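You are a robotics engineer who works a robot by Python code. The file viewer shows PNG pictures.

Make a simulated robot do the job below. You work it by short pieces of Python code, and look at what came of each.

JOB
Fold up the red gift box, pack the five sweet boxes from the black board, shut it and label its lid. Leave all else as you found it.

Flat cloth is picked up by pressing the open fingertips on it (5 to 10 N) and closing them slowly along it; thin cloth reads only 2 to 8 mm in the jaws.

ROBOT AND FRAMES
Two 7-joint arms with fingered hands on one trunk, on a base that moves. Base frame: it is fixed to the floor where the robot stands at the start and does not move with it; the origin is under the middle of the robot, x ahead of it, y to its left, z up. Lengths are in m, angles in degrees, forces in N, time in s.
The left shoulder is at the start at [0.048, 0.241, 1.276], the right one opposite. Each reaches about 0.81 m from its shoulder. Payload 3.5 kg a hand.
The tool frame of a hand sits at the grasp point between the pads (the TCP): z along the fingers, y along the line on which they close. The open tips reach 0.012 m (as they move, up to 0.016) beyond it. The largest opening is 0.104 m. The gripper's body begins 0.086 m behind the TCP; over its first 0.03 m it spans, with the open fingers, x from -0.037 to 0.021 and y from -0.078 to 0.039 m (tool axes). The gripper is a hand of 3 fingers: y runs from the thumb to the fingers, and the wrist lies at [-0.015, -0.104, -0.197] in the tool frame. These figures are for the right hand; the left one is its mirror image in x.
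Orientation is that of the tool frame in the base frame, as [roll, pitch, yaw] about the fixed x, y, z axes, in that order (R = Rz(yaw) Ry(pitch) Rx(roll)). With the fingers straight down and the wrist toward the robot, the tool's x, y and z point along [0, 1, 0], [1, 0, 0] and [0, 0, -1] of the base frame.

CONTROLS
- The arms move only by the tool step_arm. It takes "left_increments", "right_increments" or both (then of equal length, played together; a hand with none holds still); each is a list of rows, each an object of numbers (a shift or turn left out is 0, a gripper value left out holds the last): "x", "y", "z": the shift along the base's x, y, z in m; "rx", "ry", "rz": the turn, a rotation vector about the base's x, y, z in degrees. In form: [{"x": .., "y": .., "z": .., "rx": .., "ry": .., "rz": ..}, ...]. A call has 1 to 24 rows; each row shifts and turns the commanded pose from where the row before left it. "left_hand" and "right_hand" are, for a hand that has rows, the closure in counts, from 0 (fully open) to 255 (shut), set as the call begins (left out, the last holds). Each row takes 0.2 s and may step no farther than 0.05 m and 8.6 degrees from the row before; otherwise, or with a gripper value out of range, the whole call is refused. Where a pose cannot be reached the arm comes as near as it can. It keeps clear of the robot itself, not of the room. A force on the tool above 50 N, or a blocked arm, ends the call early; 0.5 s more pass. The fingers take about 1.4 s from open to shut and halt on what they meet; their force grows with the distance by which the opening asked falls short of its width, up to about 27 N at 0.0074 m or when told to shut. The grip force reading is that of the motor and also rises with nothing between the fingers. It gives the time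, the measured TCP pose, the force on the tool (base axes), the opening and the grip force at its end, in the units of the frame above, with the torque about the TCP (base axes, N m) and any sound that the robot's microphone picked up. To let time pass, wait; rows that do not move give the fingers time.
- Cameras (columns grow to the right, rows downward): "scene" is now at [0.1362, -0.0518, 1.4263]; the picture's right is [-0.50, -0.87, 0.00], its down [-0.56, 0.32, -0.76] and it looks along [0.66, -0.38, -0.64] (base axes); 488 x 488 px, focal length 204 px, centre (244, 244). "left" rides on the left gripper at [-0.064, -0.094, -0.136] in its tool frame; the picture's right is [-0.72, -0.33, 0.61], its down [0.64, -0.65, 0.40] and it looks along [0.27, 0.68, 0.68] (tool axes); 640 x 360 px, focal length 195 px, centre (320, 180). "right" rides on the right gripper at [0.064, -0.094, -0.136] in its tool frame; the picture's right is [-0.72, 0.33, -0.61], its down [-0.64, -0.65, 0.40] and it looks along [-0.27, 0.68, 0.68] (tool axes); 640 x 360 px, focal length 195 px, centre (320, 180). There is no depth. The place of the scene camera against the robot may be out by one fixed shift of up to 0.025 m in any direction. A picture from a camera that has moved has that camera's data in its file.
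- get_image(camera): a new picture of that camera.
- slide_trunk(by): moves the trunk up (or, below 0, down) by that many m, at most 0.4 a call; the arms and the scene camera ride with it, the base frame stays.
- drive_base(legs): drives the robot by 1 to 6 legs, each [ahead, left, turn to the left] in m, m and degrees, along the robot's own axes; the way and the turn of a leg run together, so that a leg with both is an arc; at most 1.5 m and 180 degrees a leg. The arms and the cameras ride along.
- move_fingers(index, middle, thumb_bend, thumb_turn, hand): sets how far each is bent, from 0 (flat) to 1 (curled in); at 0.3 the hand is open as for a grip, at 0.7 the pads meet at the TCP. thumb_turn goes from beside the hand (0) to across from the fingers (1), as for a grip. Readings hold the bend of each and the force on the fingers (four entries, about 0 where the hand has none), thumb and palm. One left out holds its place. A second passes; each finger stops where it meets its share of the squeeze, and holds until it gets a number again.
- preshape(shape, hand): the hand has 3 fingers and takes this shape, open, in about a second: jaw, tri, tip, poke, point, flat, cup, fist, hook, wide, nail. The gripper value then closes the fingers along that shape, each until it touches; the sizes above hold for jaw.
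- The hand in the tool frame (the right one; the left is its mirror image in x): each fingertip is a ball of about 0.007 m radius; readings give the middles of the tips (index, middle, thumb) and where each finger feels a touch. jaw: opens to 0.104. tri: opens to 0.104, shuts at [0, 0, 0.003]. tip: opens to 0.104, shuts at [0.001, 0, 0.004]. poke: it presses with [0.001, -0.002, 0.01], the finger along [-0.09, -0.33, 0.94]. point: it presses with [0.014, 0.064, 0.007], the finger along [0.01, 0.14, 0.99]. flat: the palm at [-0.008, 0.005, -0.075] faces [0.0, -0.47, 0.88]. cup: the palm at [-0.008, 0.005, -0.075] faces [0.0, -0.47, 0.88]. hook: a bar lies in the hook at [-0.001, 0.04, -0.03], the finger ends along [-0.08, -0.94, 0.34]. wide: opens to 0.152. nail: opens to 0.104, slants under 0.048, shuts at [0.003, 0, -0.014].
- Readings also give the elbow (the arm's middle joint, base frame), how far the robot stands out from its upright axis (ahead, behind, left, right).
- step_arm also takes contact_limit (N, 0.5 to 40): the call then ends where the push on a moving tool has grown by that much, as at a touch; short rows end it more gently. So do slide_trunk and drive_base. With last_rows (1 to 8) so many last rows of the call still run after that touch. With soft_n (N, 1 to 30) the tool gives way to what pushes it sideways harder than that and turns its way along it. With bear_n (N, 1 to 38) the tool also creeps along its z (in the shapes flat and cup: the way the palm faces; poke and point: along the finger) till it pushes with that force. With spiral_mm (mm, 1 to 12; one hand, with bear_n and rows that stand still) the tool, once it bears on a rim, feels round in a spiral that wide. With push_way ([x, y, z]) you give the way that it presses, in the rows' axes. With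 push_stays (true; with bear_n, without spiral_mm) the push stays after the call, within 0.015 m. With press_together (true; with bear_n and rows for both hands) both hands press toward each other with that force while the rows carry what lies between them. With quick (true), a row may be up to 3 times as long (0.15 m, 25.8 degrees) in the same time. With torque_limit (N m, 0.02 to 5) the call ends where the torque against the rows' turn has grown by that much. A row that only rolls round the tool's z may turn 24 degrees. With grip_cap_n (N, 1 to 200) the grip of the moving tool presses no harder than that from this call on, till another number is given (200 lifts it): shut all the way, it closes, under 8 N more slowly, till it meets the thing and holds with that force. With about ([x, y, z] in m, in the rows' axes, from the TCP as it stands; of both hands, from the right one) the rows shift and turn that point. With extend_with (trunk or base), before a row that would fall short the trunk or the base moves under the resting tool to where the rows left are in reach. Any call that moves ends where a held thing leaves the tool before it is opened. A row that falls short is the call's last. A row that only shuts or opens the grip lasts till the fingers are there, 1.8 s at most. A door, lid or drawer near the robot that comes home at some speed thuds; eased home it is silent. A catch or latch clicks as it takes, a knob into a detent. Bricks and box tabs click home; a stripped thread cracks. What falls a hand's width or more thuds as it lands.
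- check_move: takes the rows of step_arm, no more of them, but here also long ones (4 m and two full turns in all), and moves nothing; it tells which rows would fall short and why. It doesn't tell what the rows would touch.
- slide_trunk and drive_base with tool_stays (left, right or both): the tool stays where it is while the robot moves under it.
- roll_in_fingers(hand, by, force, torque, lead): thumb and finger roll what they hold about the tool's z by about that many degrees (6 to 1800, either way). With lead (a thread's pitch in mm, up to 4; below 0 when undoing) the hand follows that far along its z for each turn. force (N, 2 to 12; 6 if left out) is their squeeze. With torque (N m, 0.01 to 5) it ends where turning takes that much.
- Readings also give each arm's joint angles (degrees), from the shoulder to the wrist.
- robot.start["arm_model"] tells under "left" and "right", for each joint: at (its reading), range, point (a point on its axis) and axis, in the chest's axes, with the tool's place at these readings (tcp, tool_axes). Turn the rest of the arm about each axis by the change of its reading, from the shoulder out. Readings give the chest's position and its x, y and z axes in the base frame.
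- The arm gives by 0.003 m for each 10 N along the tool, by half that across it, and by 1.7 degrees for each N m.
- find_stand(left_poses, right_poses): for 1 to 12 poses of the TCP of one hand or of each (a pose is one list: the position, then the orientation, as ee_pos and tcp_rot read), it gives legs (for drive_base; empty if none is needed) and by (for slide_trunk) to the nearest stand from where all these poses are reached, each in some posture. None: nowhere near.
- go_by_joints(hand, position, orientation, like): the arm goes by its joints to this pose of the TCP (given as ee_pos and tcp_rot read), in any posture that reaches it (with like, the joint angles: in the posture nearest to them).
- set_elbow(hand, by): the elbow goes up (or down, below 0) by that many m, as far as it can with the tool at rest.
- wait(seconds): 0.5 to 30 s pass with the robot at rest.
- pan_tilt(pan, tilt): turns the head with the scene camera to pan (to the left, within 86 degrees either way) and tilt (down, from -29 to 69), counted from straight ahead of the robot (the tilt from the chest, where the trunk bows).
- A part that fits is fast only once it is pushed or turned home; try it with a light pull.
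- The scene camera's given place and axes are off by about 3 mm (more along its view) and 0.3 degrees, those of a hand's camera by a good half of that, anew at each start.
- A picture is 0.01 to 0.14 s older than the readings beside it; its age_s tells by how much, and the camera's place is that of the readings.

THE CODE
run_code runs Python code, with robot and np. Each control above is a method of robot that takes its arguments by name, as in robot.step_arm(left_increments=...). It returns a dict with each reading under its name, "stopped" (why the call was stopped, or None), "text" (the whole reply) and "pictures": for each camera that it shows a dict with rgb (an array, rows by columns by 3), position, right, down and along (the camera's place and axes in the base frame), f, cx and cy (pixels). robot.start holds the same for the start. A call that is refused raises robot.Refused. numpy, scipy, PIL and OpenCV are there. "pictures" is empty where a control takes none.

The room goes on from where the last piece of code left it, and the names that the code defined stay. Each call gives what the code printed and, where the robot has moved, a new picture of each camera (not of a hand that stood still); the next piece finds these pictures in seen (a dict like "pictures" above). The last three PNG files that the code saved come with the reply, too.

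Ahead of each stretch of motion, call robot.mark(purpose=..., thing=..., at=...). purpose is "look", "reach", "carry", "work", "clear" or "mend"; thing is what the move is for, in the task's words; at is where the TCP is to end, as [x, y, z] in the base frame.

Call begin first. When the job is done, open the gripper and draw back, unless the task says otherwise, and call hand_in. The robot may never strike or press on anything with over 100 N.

Request:
begin()

```text
The code runs in /workdir/runs/start0.
time_s: 0.0
left_ee_pos: [0.5348, -0.0145, 1.1022]
left_tcp_rot: [180.0, 0.0, 90.0]
left_wrist_force: [0.8, 0.1, -0.2]
left_wrist_torque: [-0.01, 0.02, 0.0]
left_width: 0.1036
left_finger_force: 0.0
left_shape: jaw
left_bend: [0.3, 0.3, 0.3, 0.97]
left_finger forces: [0.0, 0.0, 0.0, 0.0, 0.0, 0.1]
left_fingertips: [[-0.0059, 0.0577, 0.0035], [0.0108, 0.0595, 0.0041], [-0.0004, -0.0587, 0.003]]
left_joint angles: [62.6, -5.0, -43.8, 89.7, 11.7, -108.3, 46.6]
left_elbow: [0.3126, 0.1944, 1.1367]
right_ee_pos: [0.311, -0.3552, 0.9611]
right_tcp_rot: [180.0, 0.1, 90.1]
right_wrist_force: [-0.3, 0.5, 0.3]
right_wrist_torque: [-0.02, 0.01, -0.01]
right_width: 0.1035
right_finger_force: 0.0
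right_shape: jaw
right_bend: [0.3, 0.3, 0.3, 0.97]
right_finger forces: [0.0, 0.0, 0.0, 0.1, 0.1, 0.1]
right_fingertips: [[0.0058, 0.0571, 0.0031], [-0.0107, 0.0584, 0.0042], [-0.0003, -0.0591, 0.0022]]
right_joint angles: [-34.2, 49.7, 24.4, 143.6, 37.7, -69.7, 29.0]
right_elbow: [-0.0486, -0.4744, 1.1147]
trunk travel left (down, up): [-0.372, 0.383]
robot x, y, heading: [-0.0, -0.004, 0.1]
stands out: [0.61, 0.24, 0.3, 0.555]
chest position: [0.0273, 0.0002, 1.2778]
chest axes: [[0.997, 0.0, -0.0774], [0.0, 1.0, 0.0], [0.0774, 0.0, 0.997]]
head pan, tilt: [-29.9, 40.1]
at 0 s; pictures: scene, right, left
```

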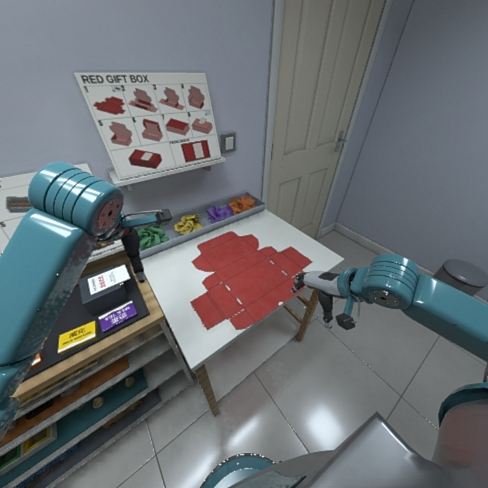

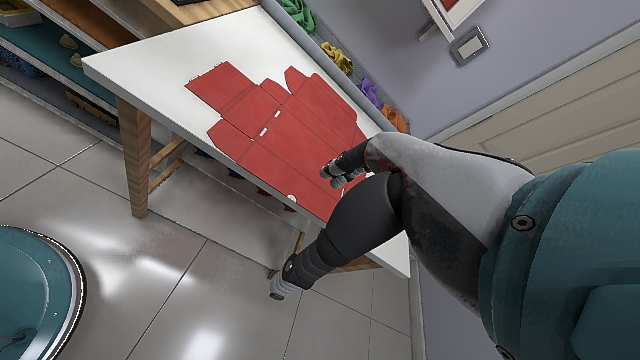

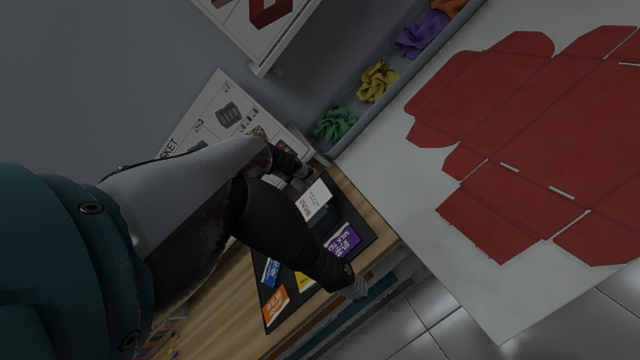

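```python
from PIL import Image
import cv2
print(robot.start.keys())
print(robot.start['text'])
P=robot.start['pictures']
for k,v in P.items():
    print(k,{a:(b if a!='rgb' else b.shape) for a,b in v.items()})
def crop(img,box,s,name,gain=1.0):
    im=img[box[1]:box[3],box[0]:box[2]].astype(np.float32)*gain
    im=np.clip(im,0,255).astype(np.uint8)
    im=cv2.resize(im,None,fx=s,fy=s,interpolation=cv2.INTER_CUBIC)
    Image.fromarray(im).save(name)
crop(P['scene']['rgb'],(60,55,250,200),6,'a.png')
crop(P['scene']['rgb'],(130,180,350,350),5,'b.png')
crop(P['left']['rgb'],(0,0,640,360),2,'c.png',2.0)
print(robot.start['arm_model'])
```

```text
dict_keys(['stopped', 'text', 'time_s', 'left_ee_pos', 'left_tcp_rot', 'left_wrist_force', 'left_wrist_torque', 'left_width', 'left_finger_force', 'left_shape', 'left_bend', 'left_finger forces', 'left_fingertips', 'left_joint angles', 'left_elbow', 'right_ee_pos', 'right_tcp_rot', 'right_wrist_force', 'right_wrist_torque', 'right_width', 'right_finger_force', 'right_shape', 'right_bend', 'right_finger forces', 'right_fingertips', 'right_joint angles', 'right_elbow', 'trunk travel left (down, up)', 'robot x, y, heading', 'stands out', 'chest position', 'chest axes', 'head pan, tilt', 'pictures', 'arm_model'])
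time_s: 0.0
left_ee_pos: [0.5348, -0.0145, 1.1022]
left_tcp_rot: [180.0, 0.0, 90.0]
left_wrist_force: [0.8, 0.1, -0.2]
left_wrist_torque: [-0.01, 0.02, 0.0]
left_width: 0.1036
left_finger_force: 0.0
left_shape: jaw
left_bend: [0.3, 0.3, 0.3, 0.97]
left_finger forces: [0.0, 0.0, 0.0, 0.0, 0.0, 0.1]
left_fingertips: [[-0.0059, 0.0577, 0.0035], [0.0108, 0.0595, 0.0041], [-0.0004, -0.0587, 0.003]]
left_joint angles: [62.6, -5.0, -43.8, 89.7, 11.7, -108.3, 46.6]
left_elbow: [0.3126, 0.1944, 1.1367]
right_ee_pos: [0.311, -0.3552, 0.9611]
right_tcp_rot: [180.0, 0.1, 90.1]
right_wrist_force: [-0.3, 0.5, 0.3]
right_wrist_torque: [-0.02, 0.01, -0.01]
right_width: 0.1035
right_finger_force: 0.0
right_shape: jaw
right_bend: [0.3, 0.3, 0.3, 0.97]
right_finger forces: [0.0, 0.0, 0.0, 0.1, 0.1, 0.1]
right_fingertips: [[0.0058, 0.0571, 0.0031], [-0.0107, 0.0584, 0.0042], [-0.0003, -0.0591, 0.0022]]
right_joint angles: [-34.2, 49.7, 24.4, 143.6, 37.7, -69.7, 29.0]
right_elbow: [-0.0486, -0.4744, 1.1147]
trunk travel left (down, up): [-0.372, 0.383]
robot x, y, heading: [-0.0, -0.004, 0.1]
stands out: [0.61, 0.24, 0.3, 0.555]
chest position: [0.0273, 0.0002, 1.2778]
chest axes: [[0.997, 0.0, -0.0774], [0.0, 1.0, 0.0], [0.0774, 0.0, 0.997]]
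head pan, tilt: [-29.9, 40.1]
scene {'position': array([ 0.1362, -0.0518,  1.4263]), 'right': array([-0.4985, -0.8669,  0.    ]), 'down': array([-0.5584,  0.3212, -0.7649]), 'along': array([ 0.663 , -0.3813, -0.6442]), 'f': 203.7, 'cx': 244.0, 'cy': 244.0, 'age_s': 0.073, 'rgb': (488, 488, 3)}
right {'position': array([ 0.2171, -0.2918,  1.0967]), 'right': array([ 0.3272, -0.7183,  0.614 ]), 'down': array([-0.6511, -0.6423, -0.4045]), 'along': array([ 0.6848, -0.2675, -0.6778]), 'f': 194.6, 'cx': 320.0, 'cy': 180.0, 'age_s': 0.065, 'rgb': (360, 640, 3)}
left {'position': array([ 0.4414, -0.0783,  1.2386]), 'right': array([-0.3257, -0.7185, -0.6145]), 'down': array([-0.6526,  0.6412, -0.4038]), 'along': array([ 0.6842,  0.2694, -0.6778]), 'f': 194.6, 'cx': 320.0, 'cy': 180.0, 'age_s': 0.08, 'rgb': (360, 640, 3)}
{'left': {'at': [62.62, -4.99, -43.85, 89.74, 11.68, -108.26, 46.63], 'range': [[-66.0, 170.0], [-23.0, 147.0], [-147.0, 147.0], [2.0, 144.0], [-164.0, 164.0], [-115.0, 115.0], [-172.0, 172.0]], 'point': [[0.02, 0.1735, 0.0], [0.02, 0.2405, 0.0], [0.1, 0.2327, -0.0415], [0.2948, 0.1945, -0.119], [0.3453, 0.1305, -0.0729], [0.3987, -0.0002, 0.0532], [0.4351, -0.0002, 0.0119]], 'axis': [[0.0, -1.0, 0.0], [0.4599, 0.0, 0.888], [-0.8846, 0.0869, 0.4581], [-0.3742, -0.7184, -0.5863], [-0.2822, 0.6905, -0.666], [-0.5453, -0.6866, -0.4808], [-0.6612, -0.0003, 0.7502]], 'slides': [False, False, False, False, False, False, False], 'tcp': [0.518, -0.0152, -0.1355], 'tool_axes': [[0.0, 1.0, 0.0003], [0.9971, 0.0, 0.0765], [0.0765, 0.0003, -0.9971]]}, 'right': {'at': [-34.19, 49.71, 24.43, 143.63, 37.69, -69.68, 29.0], 'range': [[-66.0, 170.0], [-23.0, 147.0], [-147.0, 147.0], [2.0, 144.0], [-164.0, 164.0], [-115.0, 115.0], [-172.0, 172.0]], 'point': [[0.02, -0.1735, 0.0], [0.02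, -0.2405, 0.0], [-0.0129, -0.3095, -0.0484], [-0.0629, -0.4783, -0.1685], [0.0277, -0.4569, -0.1583], [0.1875, -0.3706, -0.1049], [0.2239, -0.3706, -0.1462]], 'axis': [[0.0, -1.0, 0.0], [-0.8272, 0.0, 0.5619], [-0.3633, -0.7628, -0.5349], [0.0481, -0.5888, 0.8069], [0.8443, 0.4556, 0.2821], [0.3644, -0.8741, 0.3211], [0.6617, 0.0004, -0.7498]], 'slides': [False, False, False, False, False, False, False], 'tcp': [0.3069, -0.3555, -0.2935], 'tool_axes': [[-0.001, 1.0, -0.0004], [0.997, 0.001, 0.0772], [0.0772, -0.0003, -0.997]]}}
at 0 s; pictures: a.png, b.png, c.png
```

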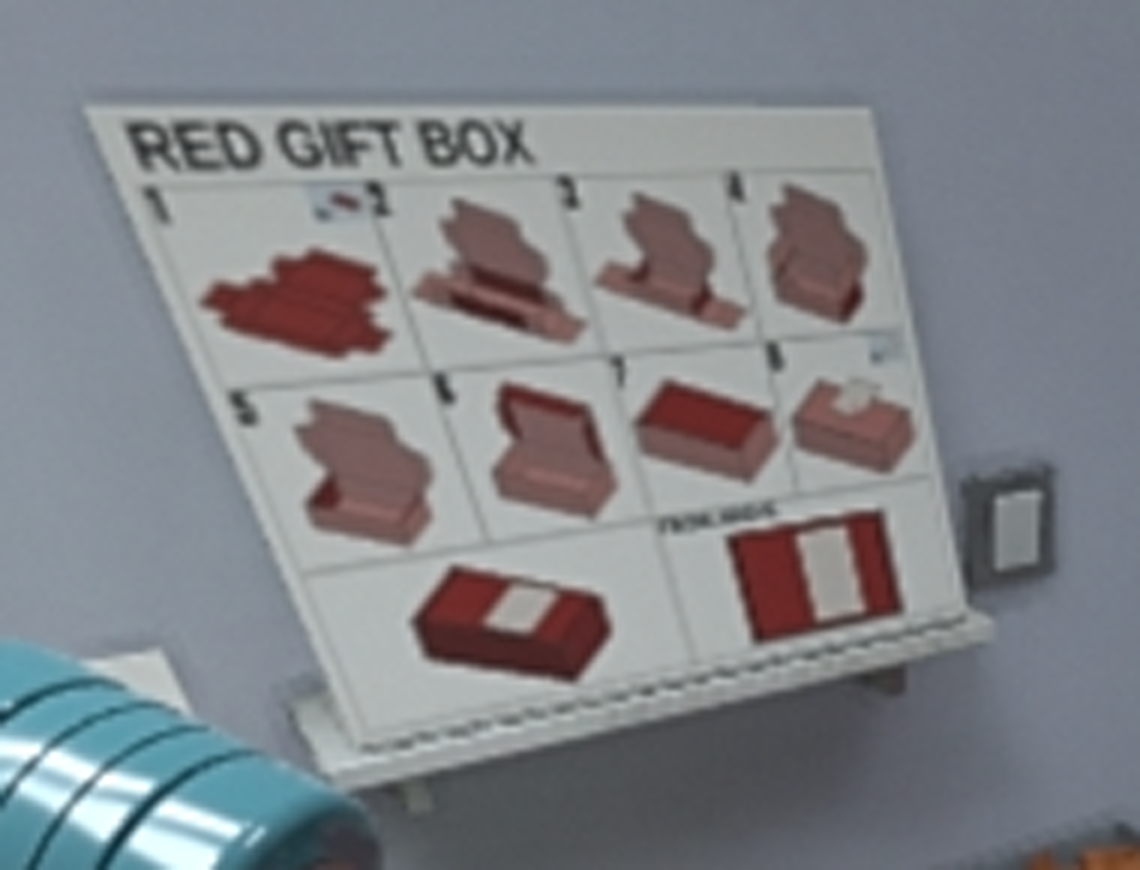

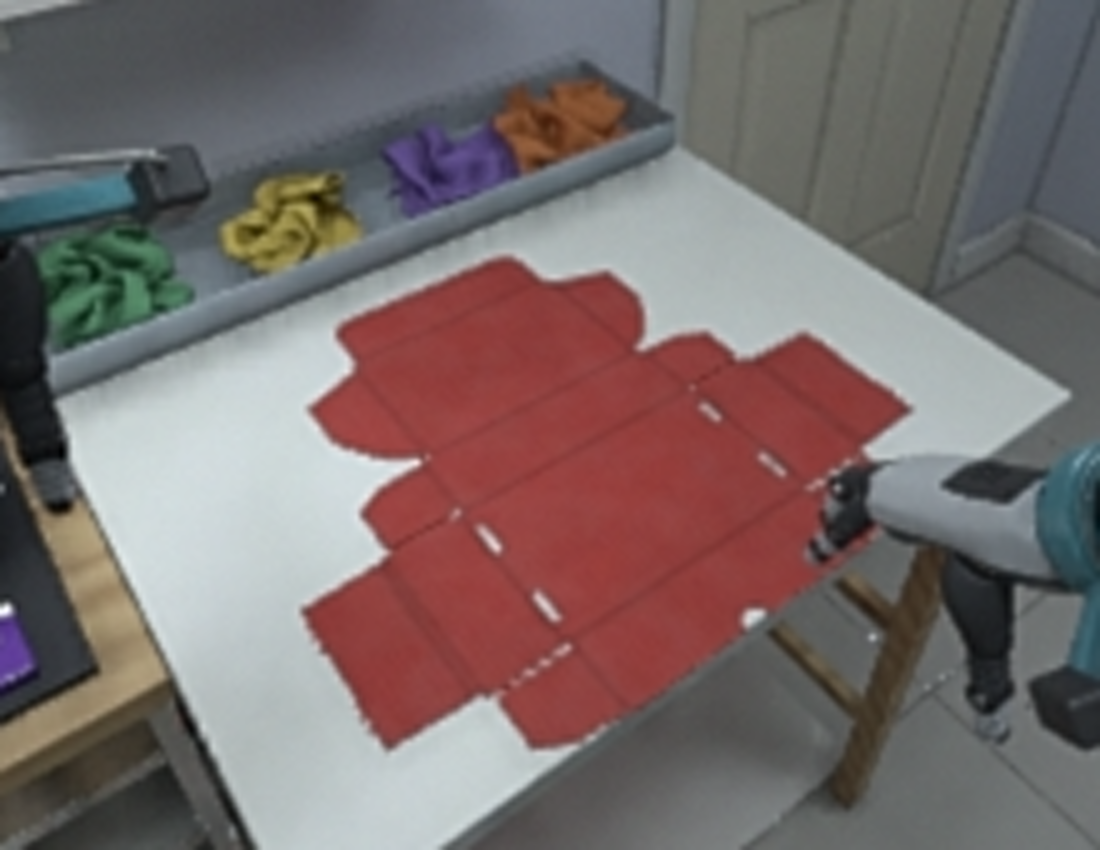

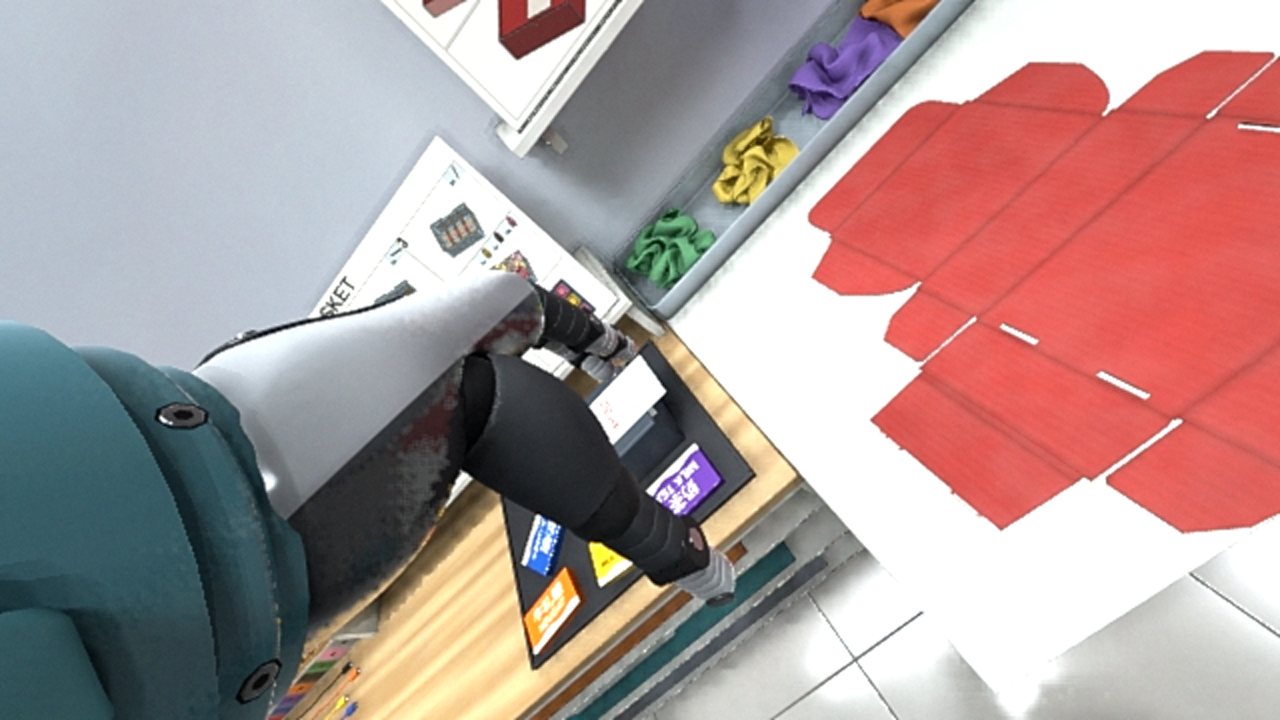

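```python
def gridcrop(img,box,s,name,gain=1.0,step=10):
    x0,y0,x1,y1=box
    im=img[y0:y1,x0:x1].astype(np.float32)*gain
    im=np.clip(im,0,255).astype(np.uint8)
    im=cv2.resize(im,None,fx=s,fy=s,interpolation=cv2.INTER_CUBIC)
    im=np.ascontiguousarray(im)
    for x in range((x0//step+1)*step,x1,step):
        X=int((x-x0+0.5)*s)
        cv2.line(im,(X,0),(X,8),(0,255,255),1); cv2.putText(im,str(x),(X-12,20),0,0.35,(0,255,255),1)
    for y in range((y0//step+1)*step,y1,step):
        Y=int((y-y0+0.5)*s)
        cv2.line(im,(0,Y),(8,Y),(0,255,255),1); cv2.putText(im,str(y),(10,Y+4),0,0.35,(0,255,255),1)
    Image.fromarray(im).save(name)
gridcrop(P['right']['rgb'],(170,40,390,240),5,'a.png')
gridcrop(P['left']['rgb'],(390,10,640,290),4,'b.png',2.0)
gridcrop(P['scene']['rgb'],(20,240,170,380),7,'c.png',1.2)
```

```text
at 0 s; pictures: a.png, b.png, c.png
```

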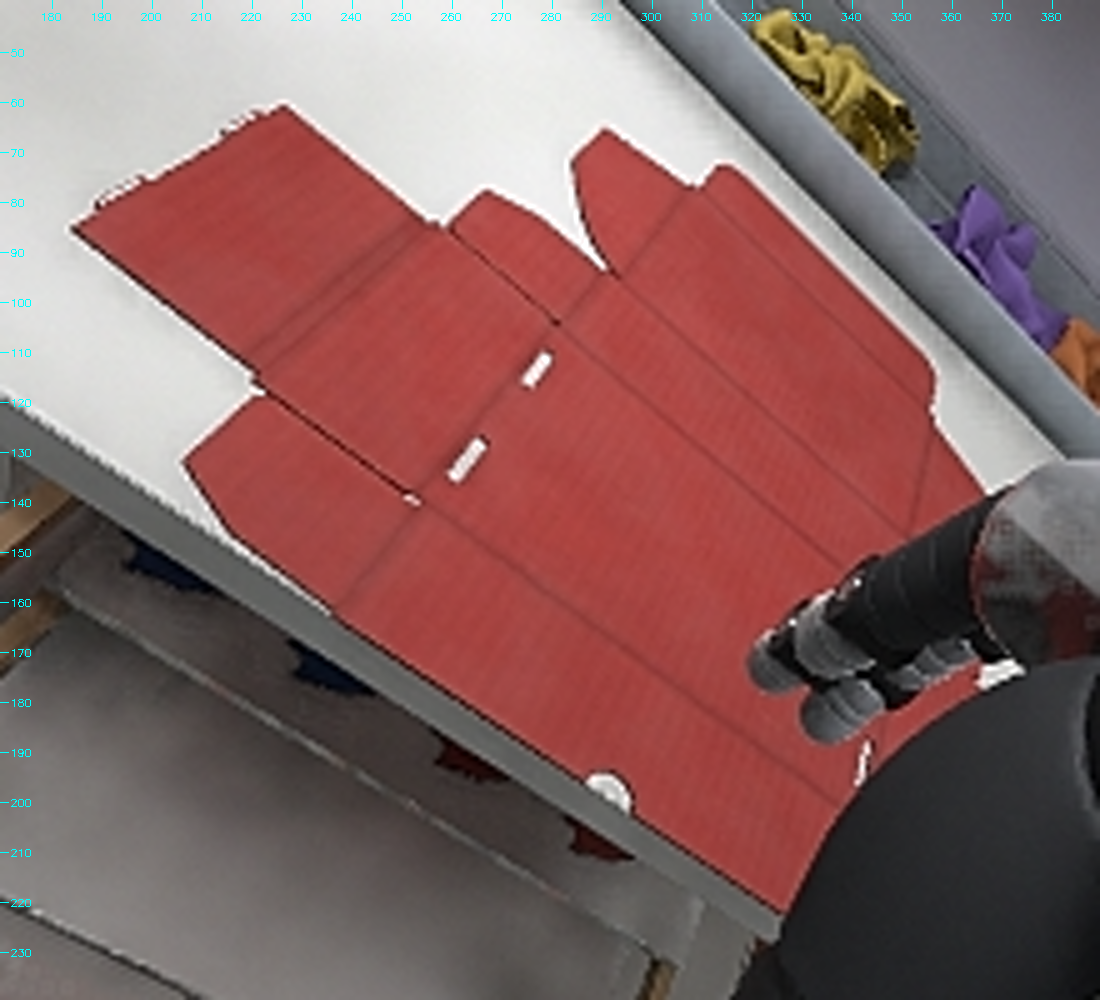

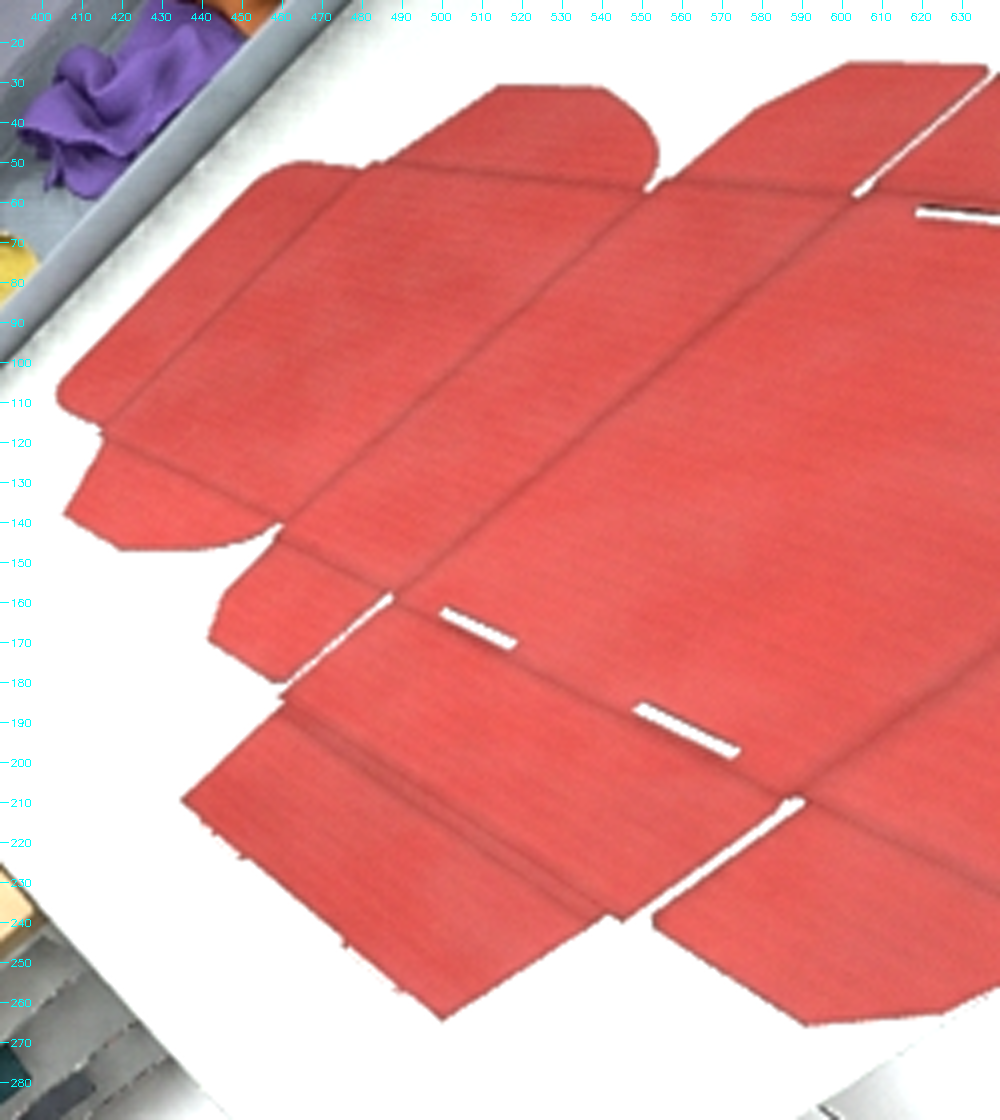

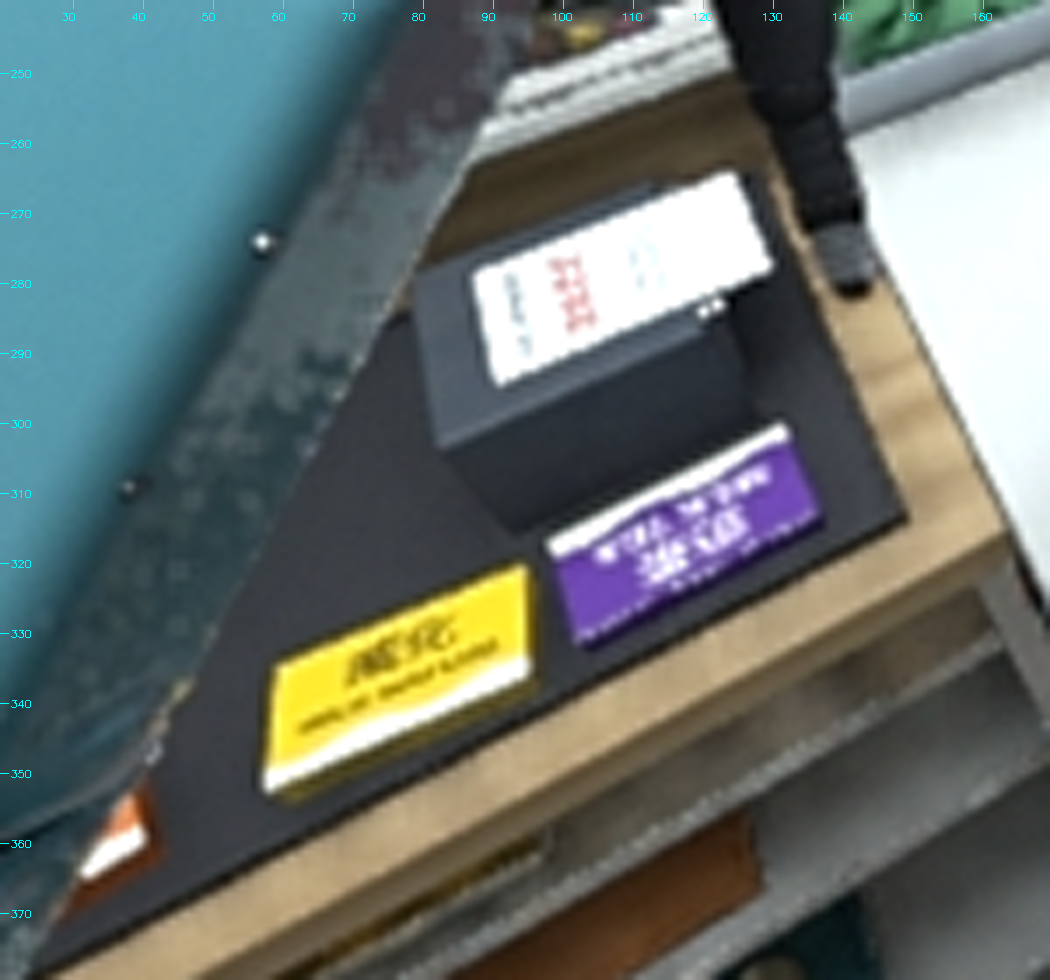

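```python
def ray(c,u,v):
    d=np.array(c['along'])+np.array(c['right'])*(u-c['cx'])/c['f']+np.array(c['down'])*(v-c['cy'])/c['f']
    return np.array(c['position']),d/np.linalg.norm(d)
def tri(obs):
    A=np.zeros((3,3));b=np.zeros(3);rs=[]
    for c,u,v in obs:
        p,d=ray(c,u,v);M=np.eye(3)-np.outer(d,d);A+=M;b+=M@p;rs.append((p,d))
    X=np.linalg.solve(A,b)
    return X,[float(np.linalg.norm(np.cross(X-p,d))) for p,d in rs]
def proj(c,X):
    d=np.array(X)-c['position'];z=d@c['along']
    return np.stack([c['cx']+c['f']*(d@c['right'])/z,c['cy']+c['f']*(d@c['down'])/z],-1)
def onz(c,u,v,z):
    p,d=ray(c,u,v);return p+d*(z-p[2])/d[2]
np.set_printoptions(precision=4,suppress=True,linewidth=150)
S,L,R=P['scene'],P['left'],P['right']
def cp(box,s,X,Y): return (box[0]+X/s, box[1]+Y/s)
bR=(170,40);bL=(390,10);bS=(130,180)
pts={'inner corner front':((72,228),(443,1020),(388,749)),
'inner corner back':((286,104),(181,800),(302,610)),
'slot1':((467,460),(686,730),(545,605)),
'slot2':((537,369),(478,628),(489,538)),
'lidflap':((605,127),(63,513),(308,410)),
'ear':((184,461),(808,1025),(533,748))}
for k,(r,l,s) in pts.items():
    o=[(R,*cp(bR,5,*r)),(L,*cp(bL,4,*l)),(S,*cp(bS,5,*s))]
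    print(k,tri(o[:2]),tri(o))
```

```text
inner corner front (array([ 0.4707, -0.1141,  0.799 ]), [0.0008156011732032097, 0.0008156011732032462]) (array([ 0.4715, -0.1128,  0.7981]), [0.0005140517227635122, 0.0019146210501594936, 0.0019478041203173778])
inner corner back (array([ 0.5958, -0.1008,  0.8017]), [0.00024202068895000405, 0.0002420206889500104]) (array([ 0.5972, -0.0991,  0.8001]), [0.0006263504134597543, 0.0020460798429649167, 0.0024919700210995453])
slot1 (array([ 0.5128, -0.2525,  0.7986]), [0.0001166973433994736, 0.00011669734339938095]) (array([ 0.514 , -0.2514,  0.7984]), [0.0012311705182916019, 0.0016852263421766077, 0.002718281108693607])
slot2 (array([ 0.5856, -0.2443,  0.7992]), [0.00039722308738864145, 0.000397223087388576]) (array([ 0.5871, -0.2432,  0.7988]), [0.0011332636433356257, 0.002000104283552388, 0.0029013578748381575])
lidflap (array([ 0.7861, -0.1712,  0.8011]), [0.0010712324866229853, 0.0010712324866229645]) (array([ 0.7888, -0.1694,  0.7993]), [0.00043015009970055046, 0.0030630404793029653, 0.003320462506140547])
ear (array([ 0.4258, -0.1937,  0.7985]), [0.00020000890877496232, 0.00020000890877488634]) (array([ 0.4263, -0.193 ,  0.7979]), [0.00042264948848679077, 0.001102439897704819, 0.0014472185485888318])
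at 0 s; pictures: none, as the robot has not moved
```

```python
def topview(c,z,xr,yr,name=None,res=0.0007,gain=1.0,grid=0.05):
    xs=np.arange(xr[1],xr[0],-res);ys=np.arange(yr[1],yr[0],-res)
    X,Y=np.meshgrid(xs,ys,indexing='ij')
    uv=proj(c,np.stack([X,Y,np.full_like(X,z)],-1)).astype(np.float32)-0.5
    im=cv2.remap(c['rgb'],uv[...,0],uv[...,1],cv2.INTER_CUBIC)
    im=np.ascontiguousarray(np.clip(im*float(gain),0,255).astype(np.uint8))
    if grid:
        for x in np.arange(np.ceil(xr[0]/grid)*grid,xr[1],grid):
            r=int((xr[1]-x)/res);cv2.putText(im,'%.2f'%x,(2,r),0,0.4,(0,120,255),1)
            for y in np.arange(np.ceil(yr[0]/grid)*grid,yr[1],grid):
                cc=int((yr[1]-y)/res);cv2.drawMarker(im,(cc,r),(0,200,255),cv2.MARKER_CROSS,7,1)
        for y in np.arange(np.ceil(yr[0]/grid)*grid,yr[1],grid):
            cc=int((yr[1]-y)/res);cv2.putText(im,'%.2f'%y,(cc-15,12),0,0.4,(0,120,255),1)
    if name: Image.fromarray(im).save(name)
    return im
topview(S,0.799,(0.3,1.05),(-0.85,0.05),'a.png',res=0.0008)
topview(L,0.799,(0.35,0.95),(-0.7,0.0),'b.png',res=0.0006,gain=1.8)
topview(R,0.799,(0.35,0.95),(-0.7,0.0),'c.png',res=0.0006)
```

```text
at 0 s; pictures: a.png, b.png, c.png
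```

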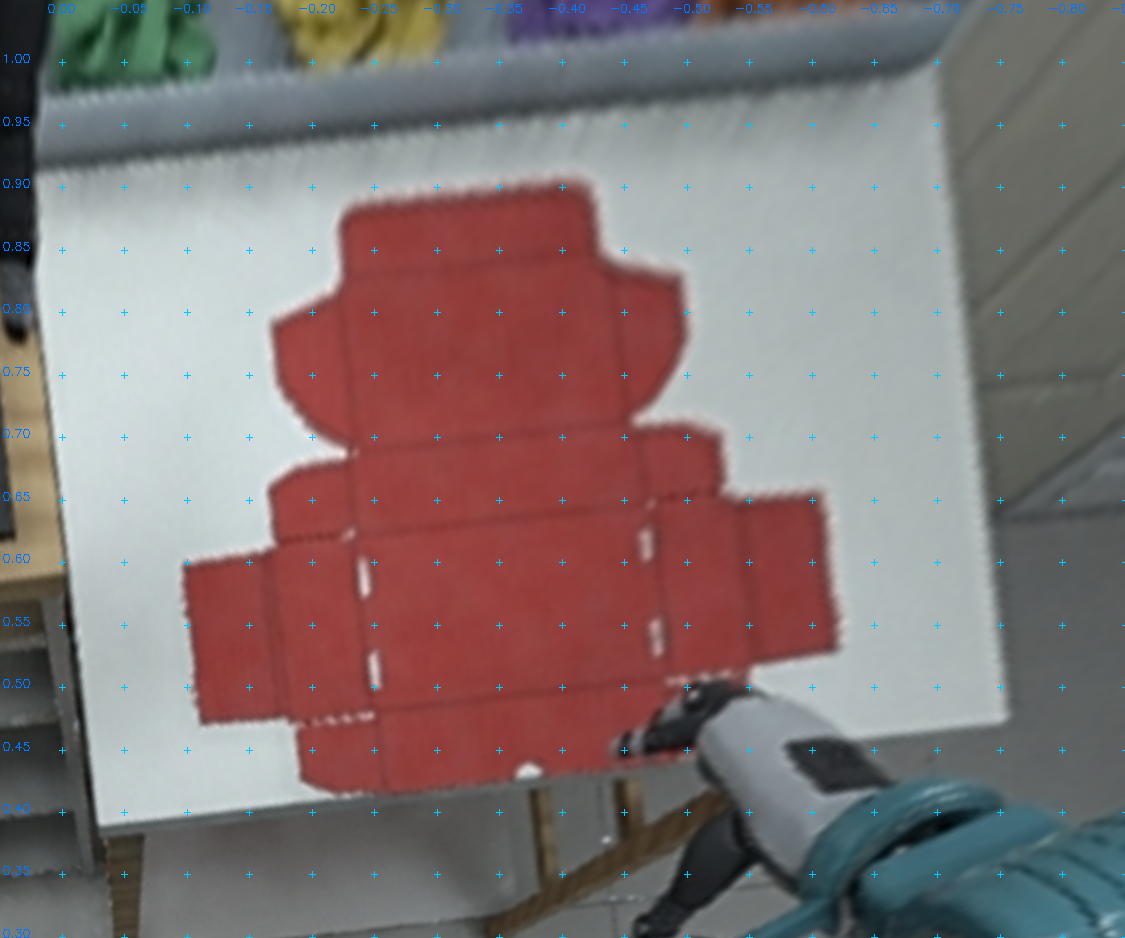

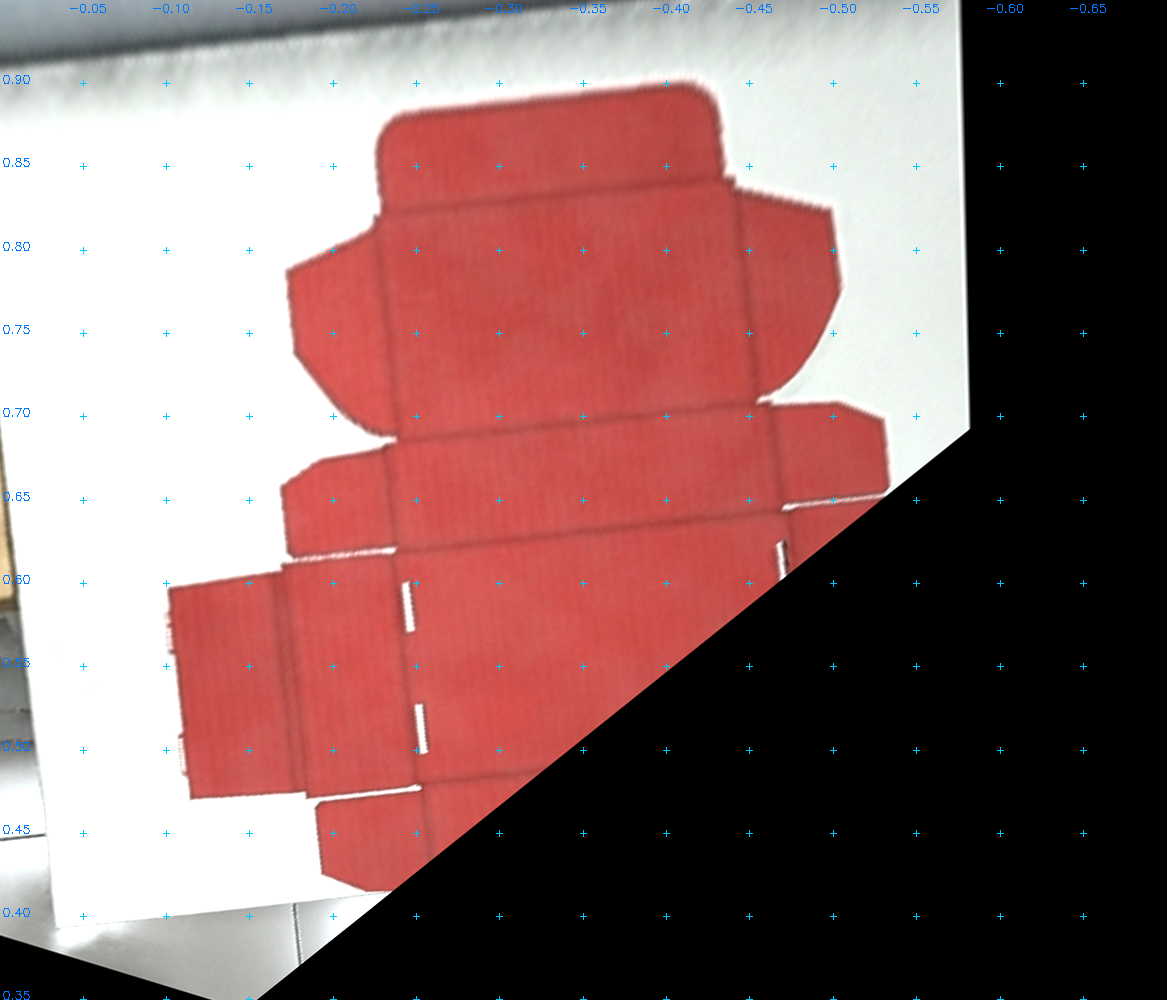

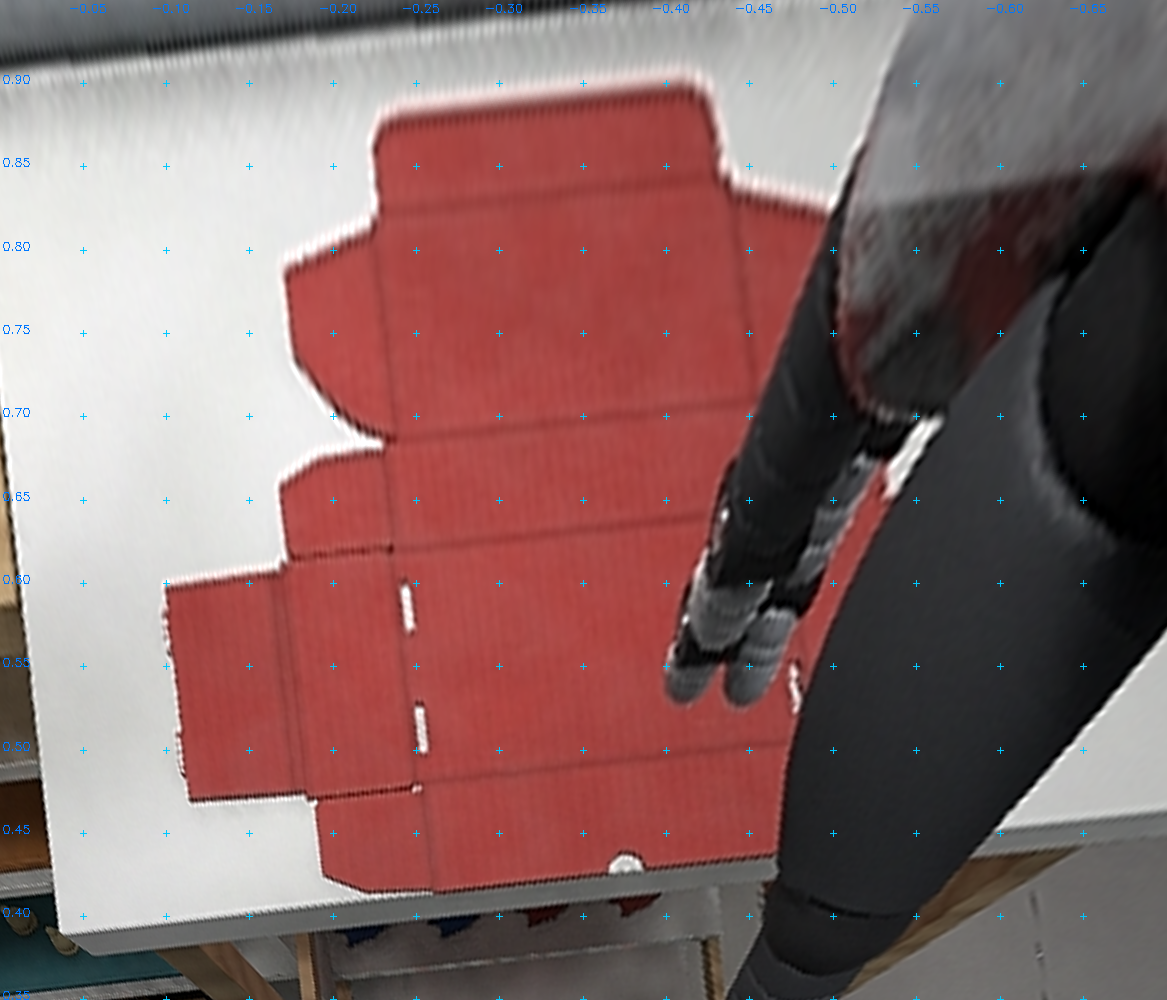

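```python
import time, os
print(os.cpu_count())
from scipy.spatial.transform import Rotation as Rot
# table/box frame
def px2xy(c,r,res,xr1,yr1): return np.array([xr1-r*res,yr1-c*res])
a=px2xy(398,550,0.0006,0.95,0.0);b=px2xy(783,510,0.0006,0.95,0.0)
print(a,b,np.degrees(np.arctan2(b[0]-a[0],a[1]-b[1])))
TH=np.radians(5.95)
def frame(o,th):
    return np.array(o,float),Rot.from_euler('z',th).as_matrix()
mid=(a+b)/2-0.07*np.array([np.cos(TH),np.sin(TH)])
BO,BR=frame([mid[0],mid[1],0.798],TH)
print(BO)
def topB(c,z,ur,vr,name=None,res=0.0006,gain=1.0,grid=0.05,O=None,Rm=None):
    O=BO if O is None else O; Rm=BR if Rm is None else Rm
    c2=dict(c);c2['position']=Rm.T@(c['position']-O)
    for k in('right','down','along'):c2[k]=Rm.T@c[k]
    return topview(c2,z,ur,vr,name,res,gain,grid)
topB(L,0.001,(-0.17,0.38),(-0.3,0.36),'a.png',res=0.0005,gain=1.7)
topB(L,0.001,(-0.05,0.45),(0.3,0.85),'b.png',res=0.0006,gain=2.0)
# base outline
for z in (0.1,0.2,0.3): print(z,onz(R,85,295,z),onz(R,60,245,z))
print('poster bl',tri([(S,60+345/6,55+757/6),(L,518/2,130/2)]))
```

```text
2
[ 0.62   -0.2388] [ 0.644  -0.4698] 5.9315269249197415
[ 0.5624 -0.3616  0.798 ]
0.1 [ 0.1599 -0.1594  0.1   ] [ 0.2355 -0.0003  0.1   ]
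0.2 [ 0.1657 -0.1726  0.2   ] [ 0.2337 -0.0296  0.2   ]
0.3 [ 0.1714 -0.1859  0.3   ] [ 0.2318 -0.0588  0.3   ]
poster bl (array([ 1.017 , -0.0143,  1.1149]), [0.007517587968537029, 0.007517587968537054])
at 0 s; pictures: a.png, b.png
```

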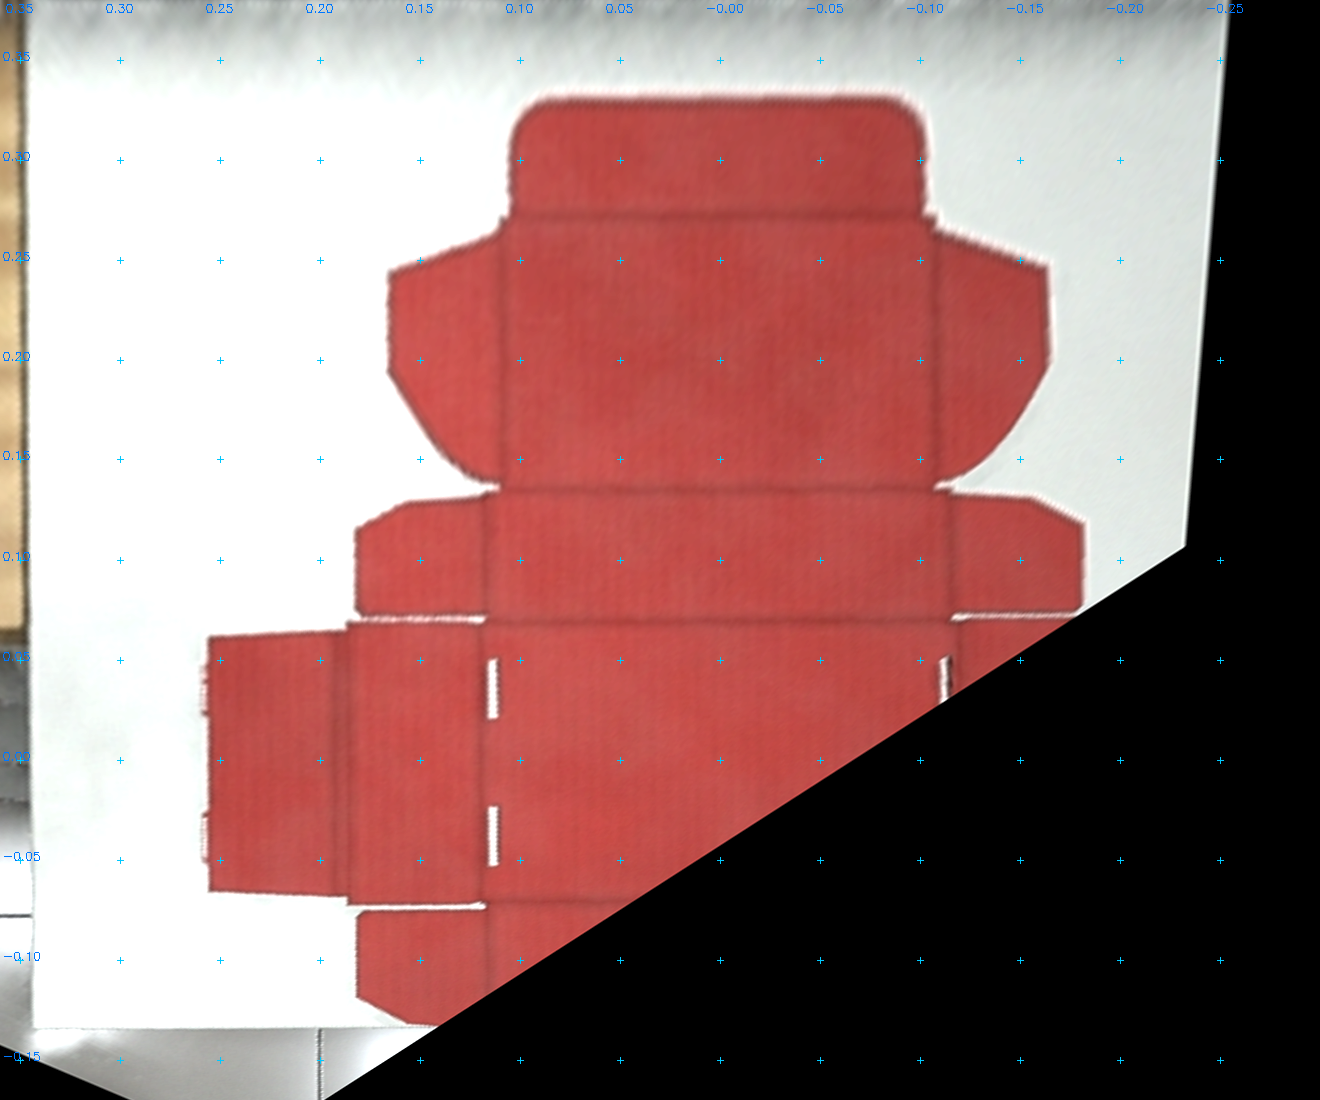

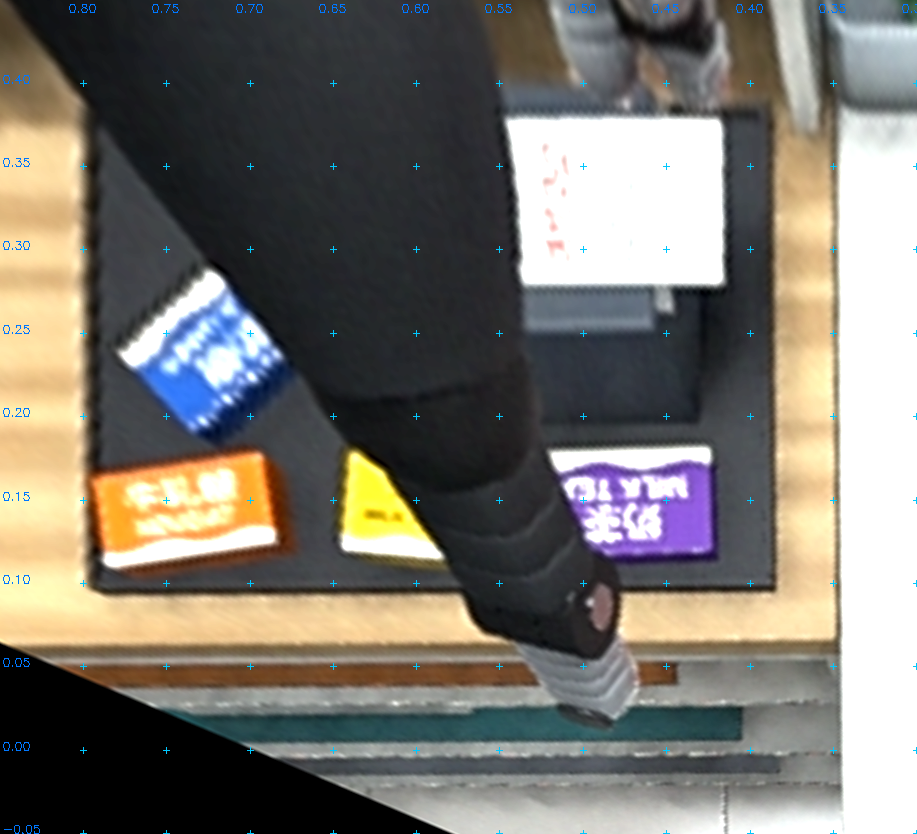

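```python
crop(P['right']['rgb'],(255,120,420,310),6,'a.png',1.4)
crop(P['left']['rgb'],(240,130,390,320),6,'b.png',3.0)
AM=robot.start['arm_model']
def fk(side,q,full=False):
    m=AM[side];Rm=np.eye(3);t=np.zeros(3);pts=[];axs=[]
    for i in range(7):
        p=Rm@np.array(m['point'][i])+t;a=Rm@np.array(m['axis'][i]);a/=np.linalg.norm(a)
        pts.append(p);axs.append(a)
        Ri=Rot.from_rotvec(a*np.radians(q[i]-m['at'][i])).as_matrix()
        Rm=Ri@Rm;t=Ri@(t-p)+p
    tp=Rm@np.array(m['tcp'])+t;TR=Rm@np.array(m['tool_axes']).T
    return (tp,TR,np.array(pts),np.array(axs)) if full else (tp,TR)
st=robot.start
for s in('left','right'):
    C=np.array(st['chest axes']).T
    tp,TR,pts,axs=fk(s,st[s+'_joint angles'],True)
    print(s,C@tp+st['chest position'],st[s+'_ee_pos'],np.linalg.norm(pts[3]-pts[1]),np.linalg.norm(pts[5]-pts[3]),TR.T@(pts[5]-tp),TR.T@(pts[6]-tp),TR.T@axs[6])
print([m for m in dir(robot) if not m.startswith('_')])
```

```text
left [ 0.5332 -0.0148  1.1024] [0.5348, -0.0145, 1.1022] 0.30297201196786416 0.27992166818801445 [ 0.0151 -0.1045 -0.1973] [ 0.015  -0.0714 -0.1533] [-0.0001 -0.6019 -0.7986]
right [ 0.3103 -0.3553  0.9611] [0.311, -0.3552, 0.9611] 0.3030074263368572 0.27990071391506693 [-0.0151 -0.1045 -0.1972] [-0.0151 -0.0714 -0.1533] [0.     0.6018 0.7986]
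['Refused', 'start']
at 0 s; pictures: a.png, b.png
```

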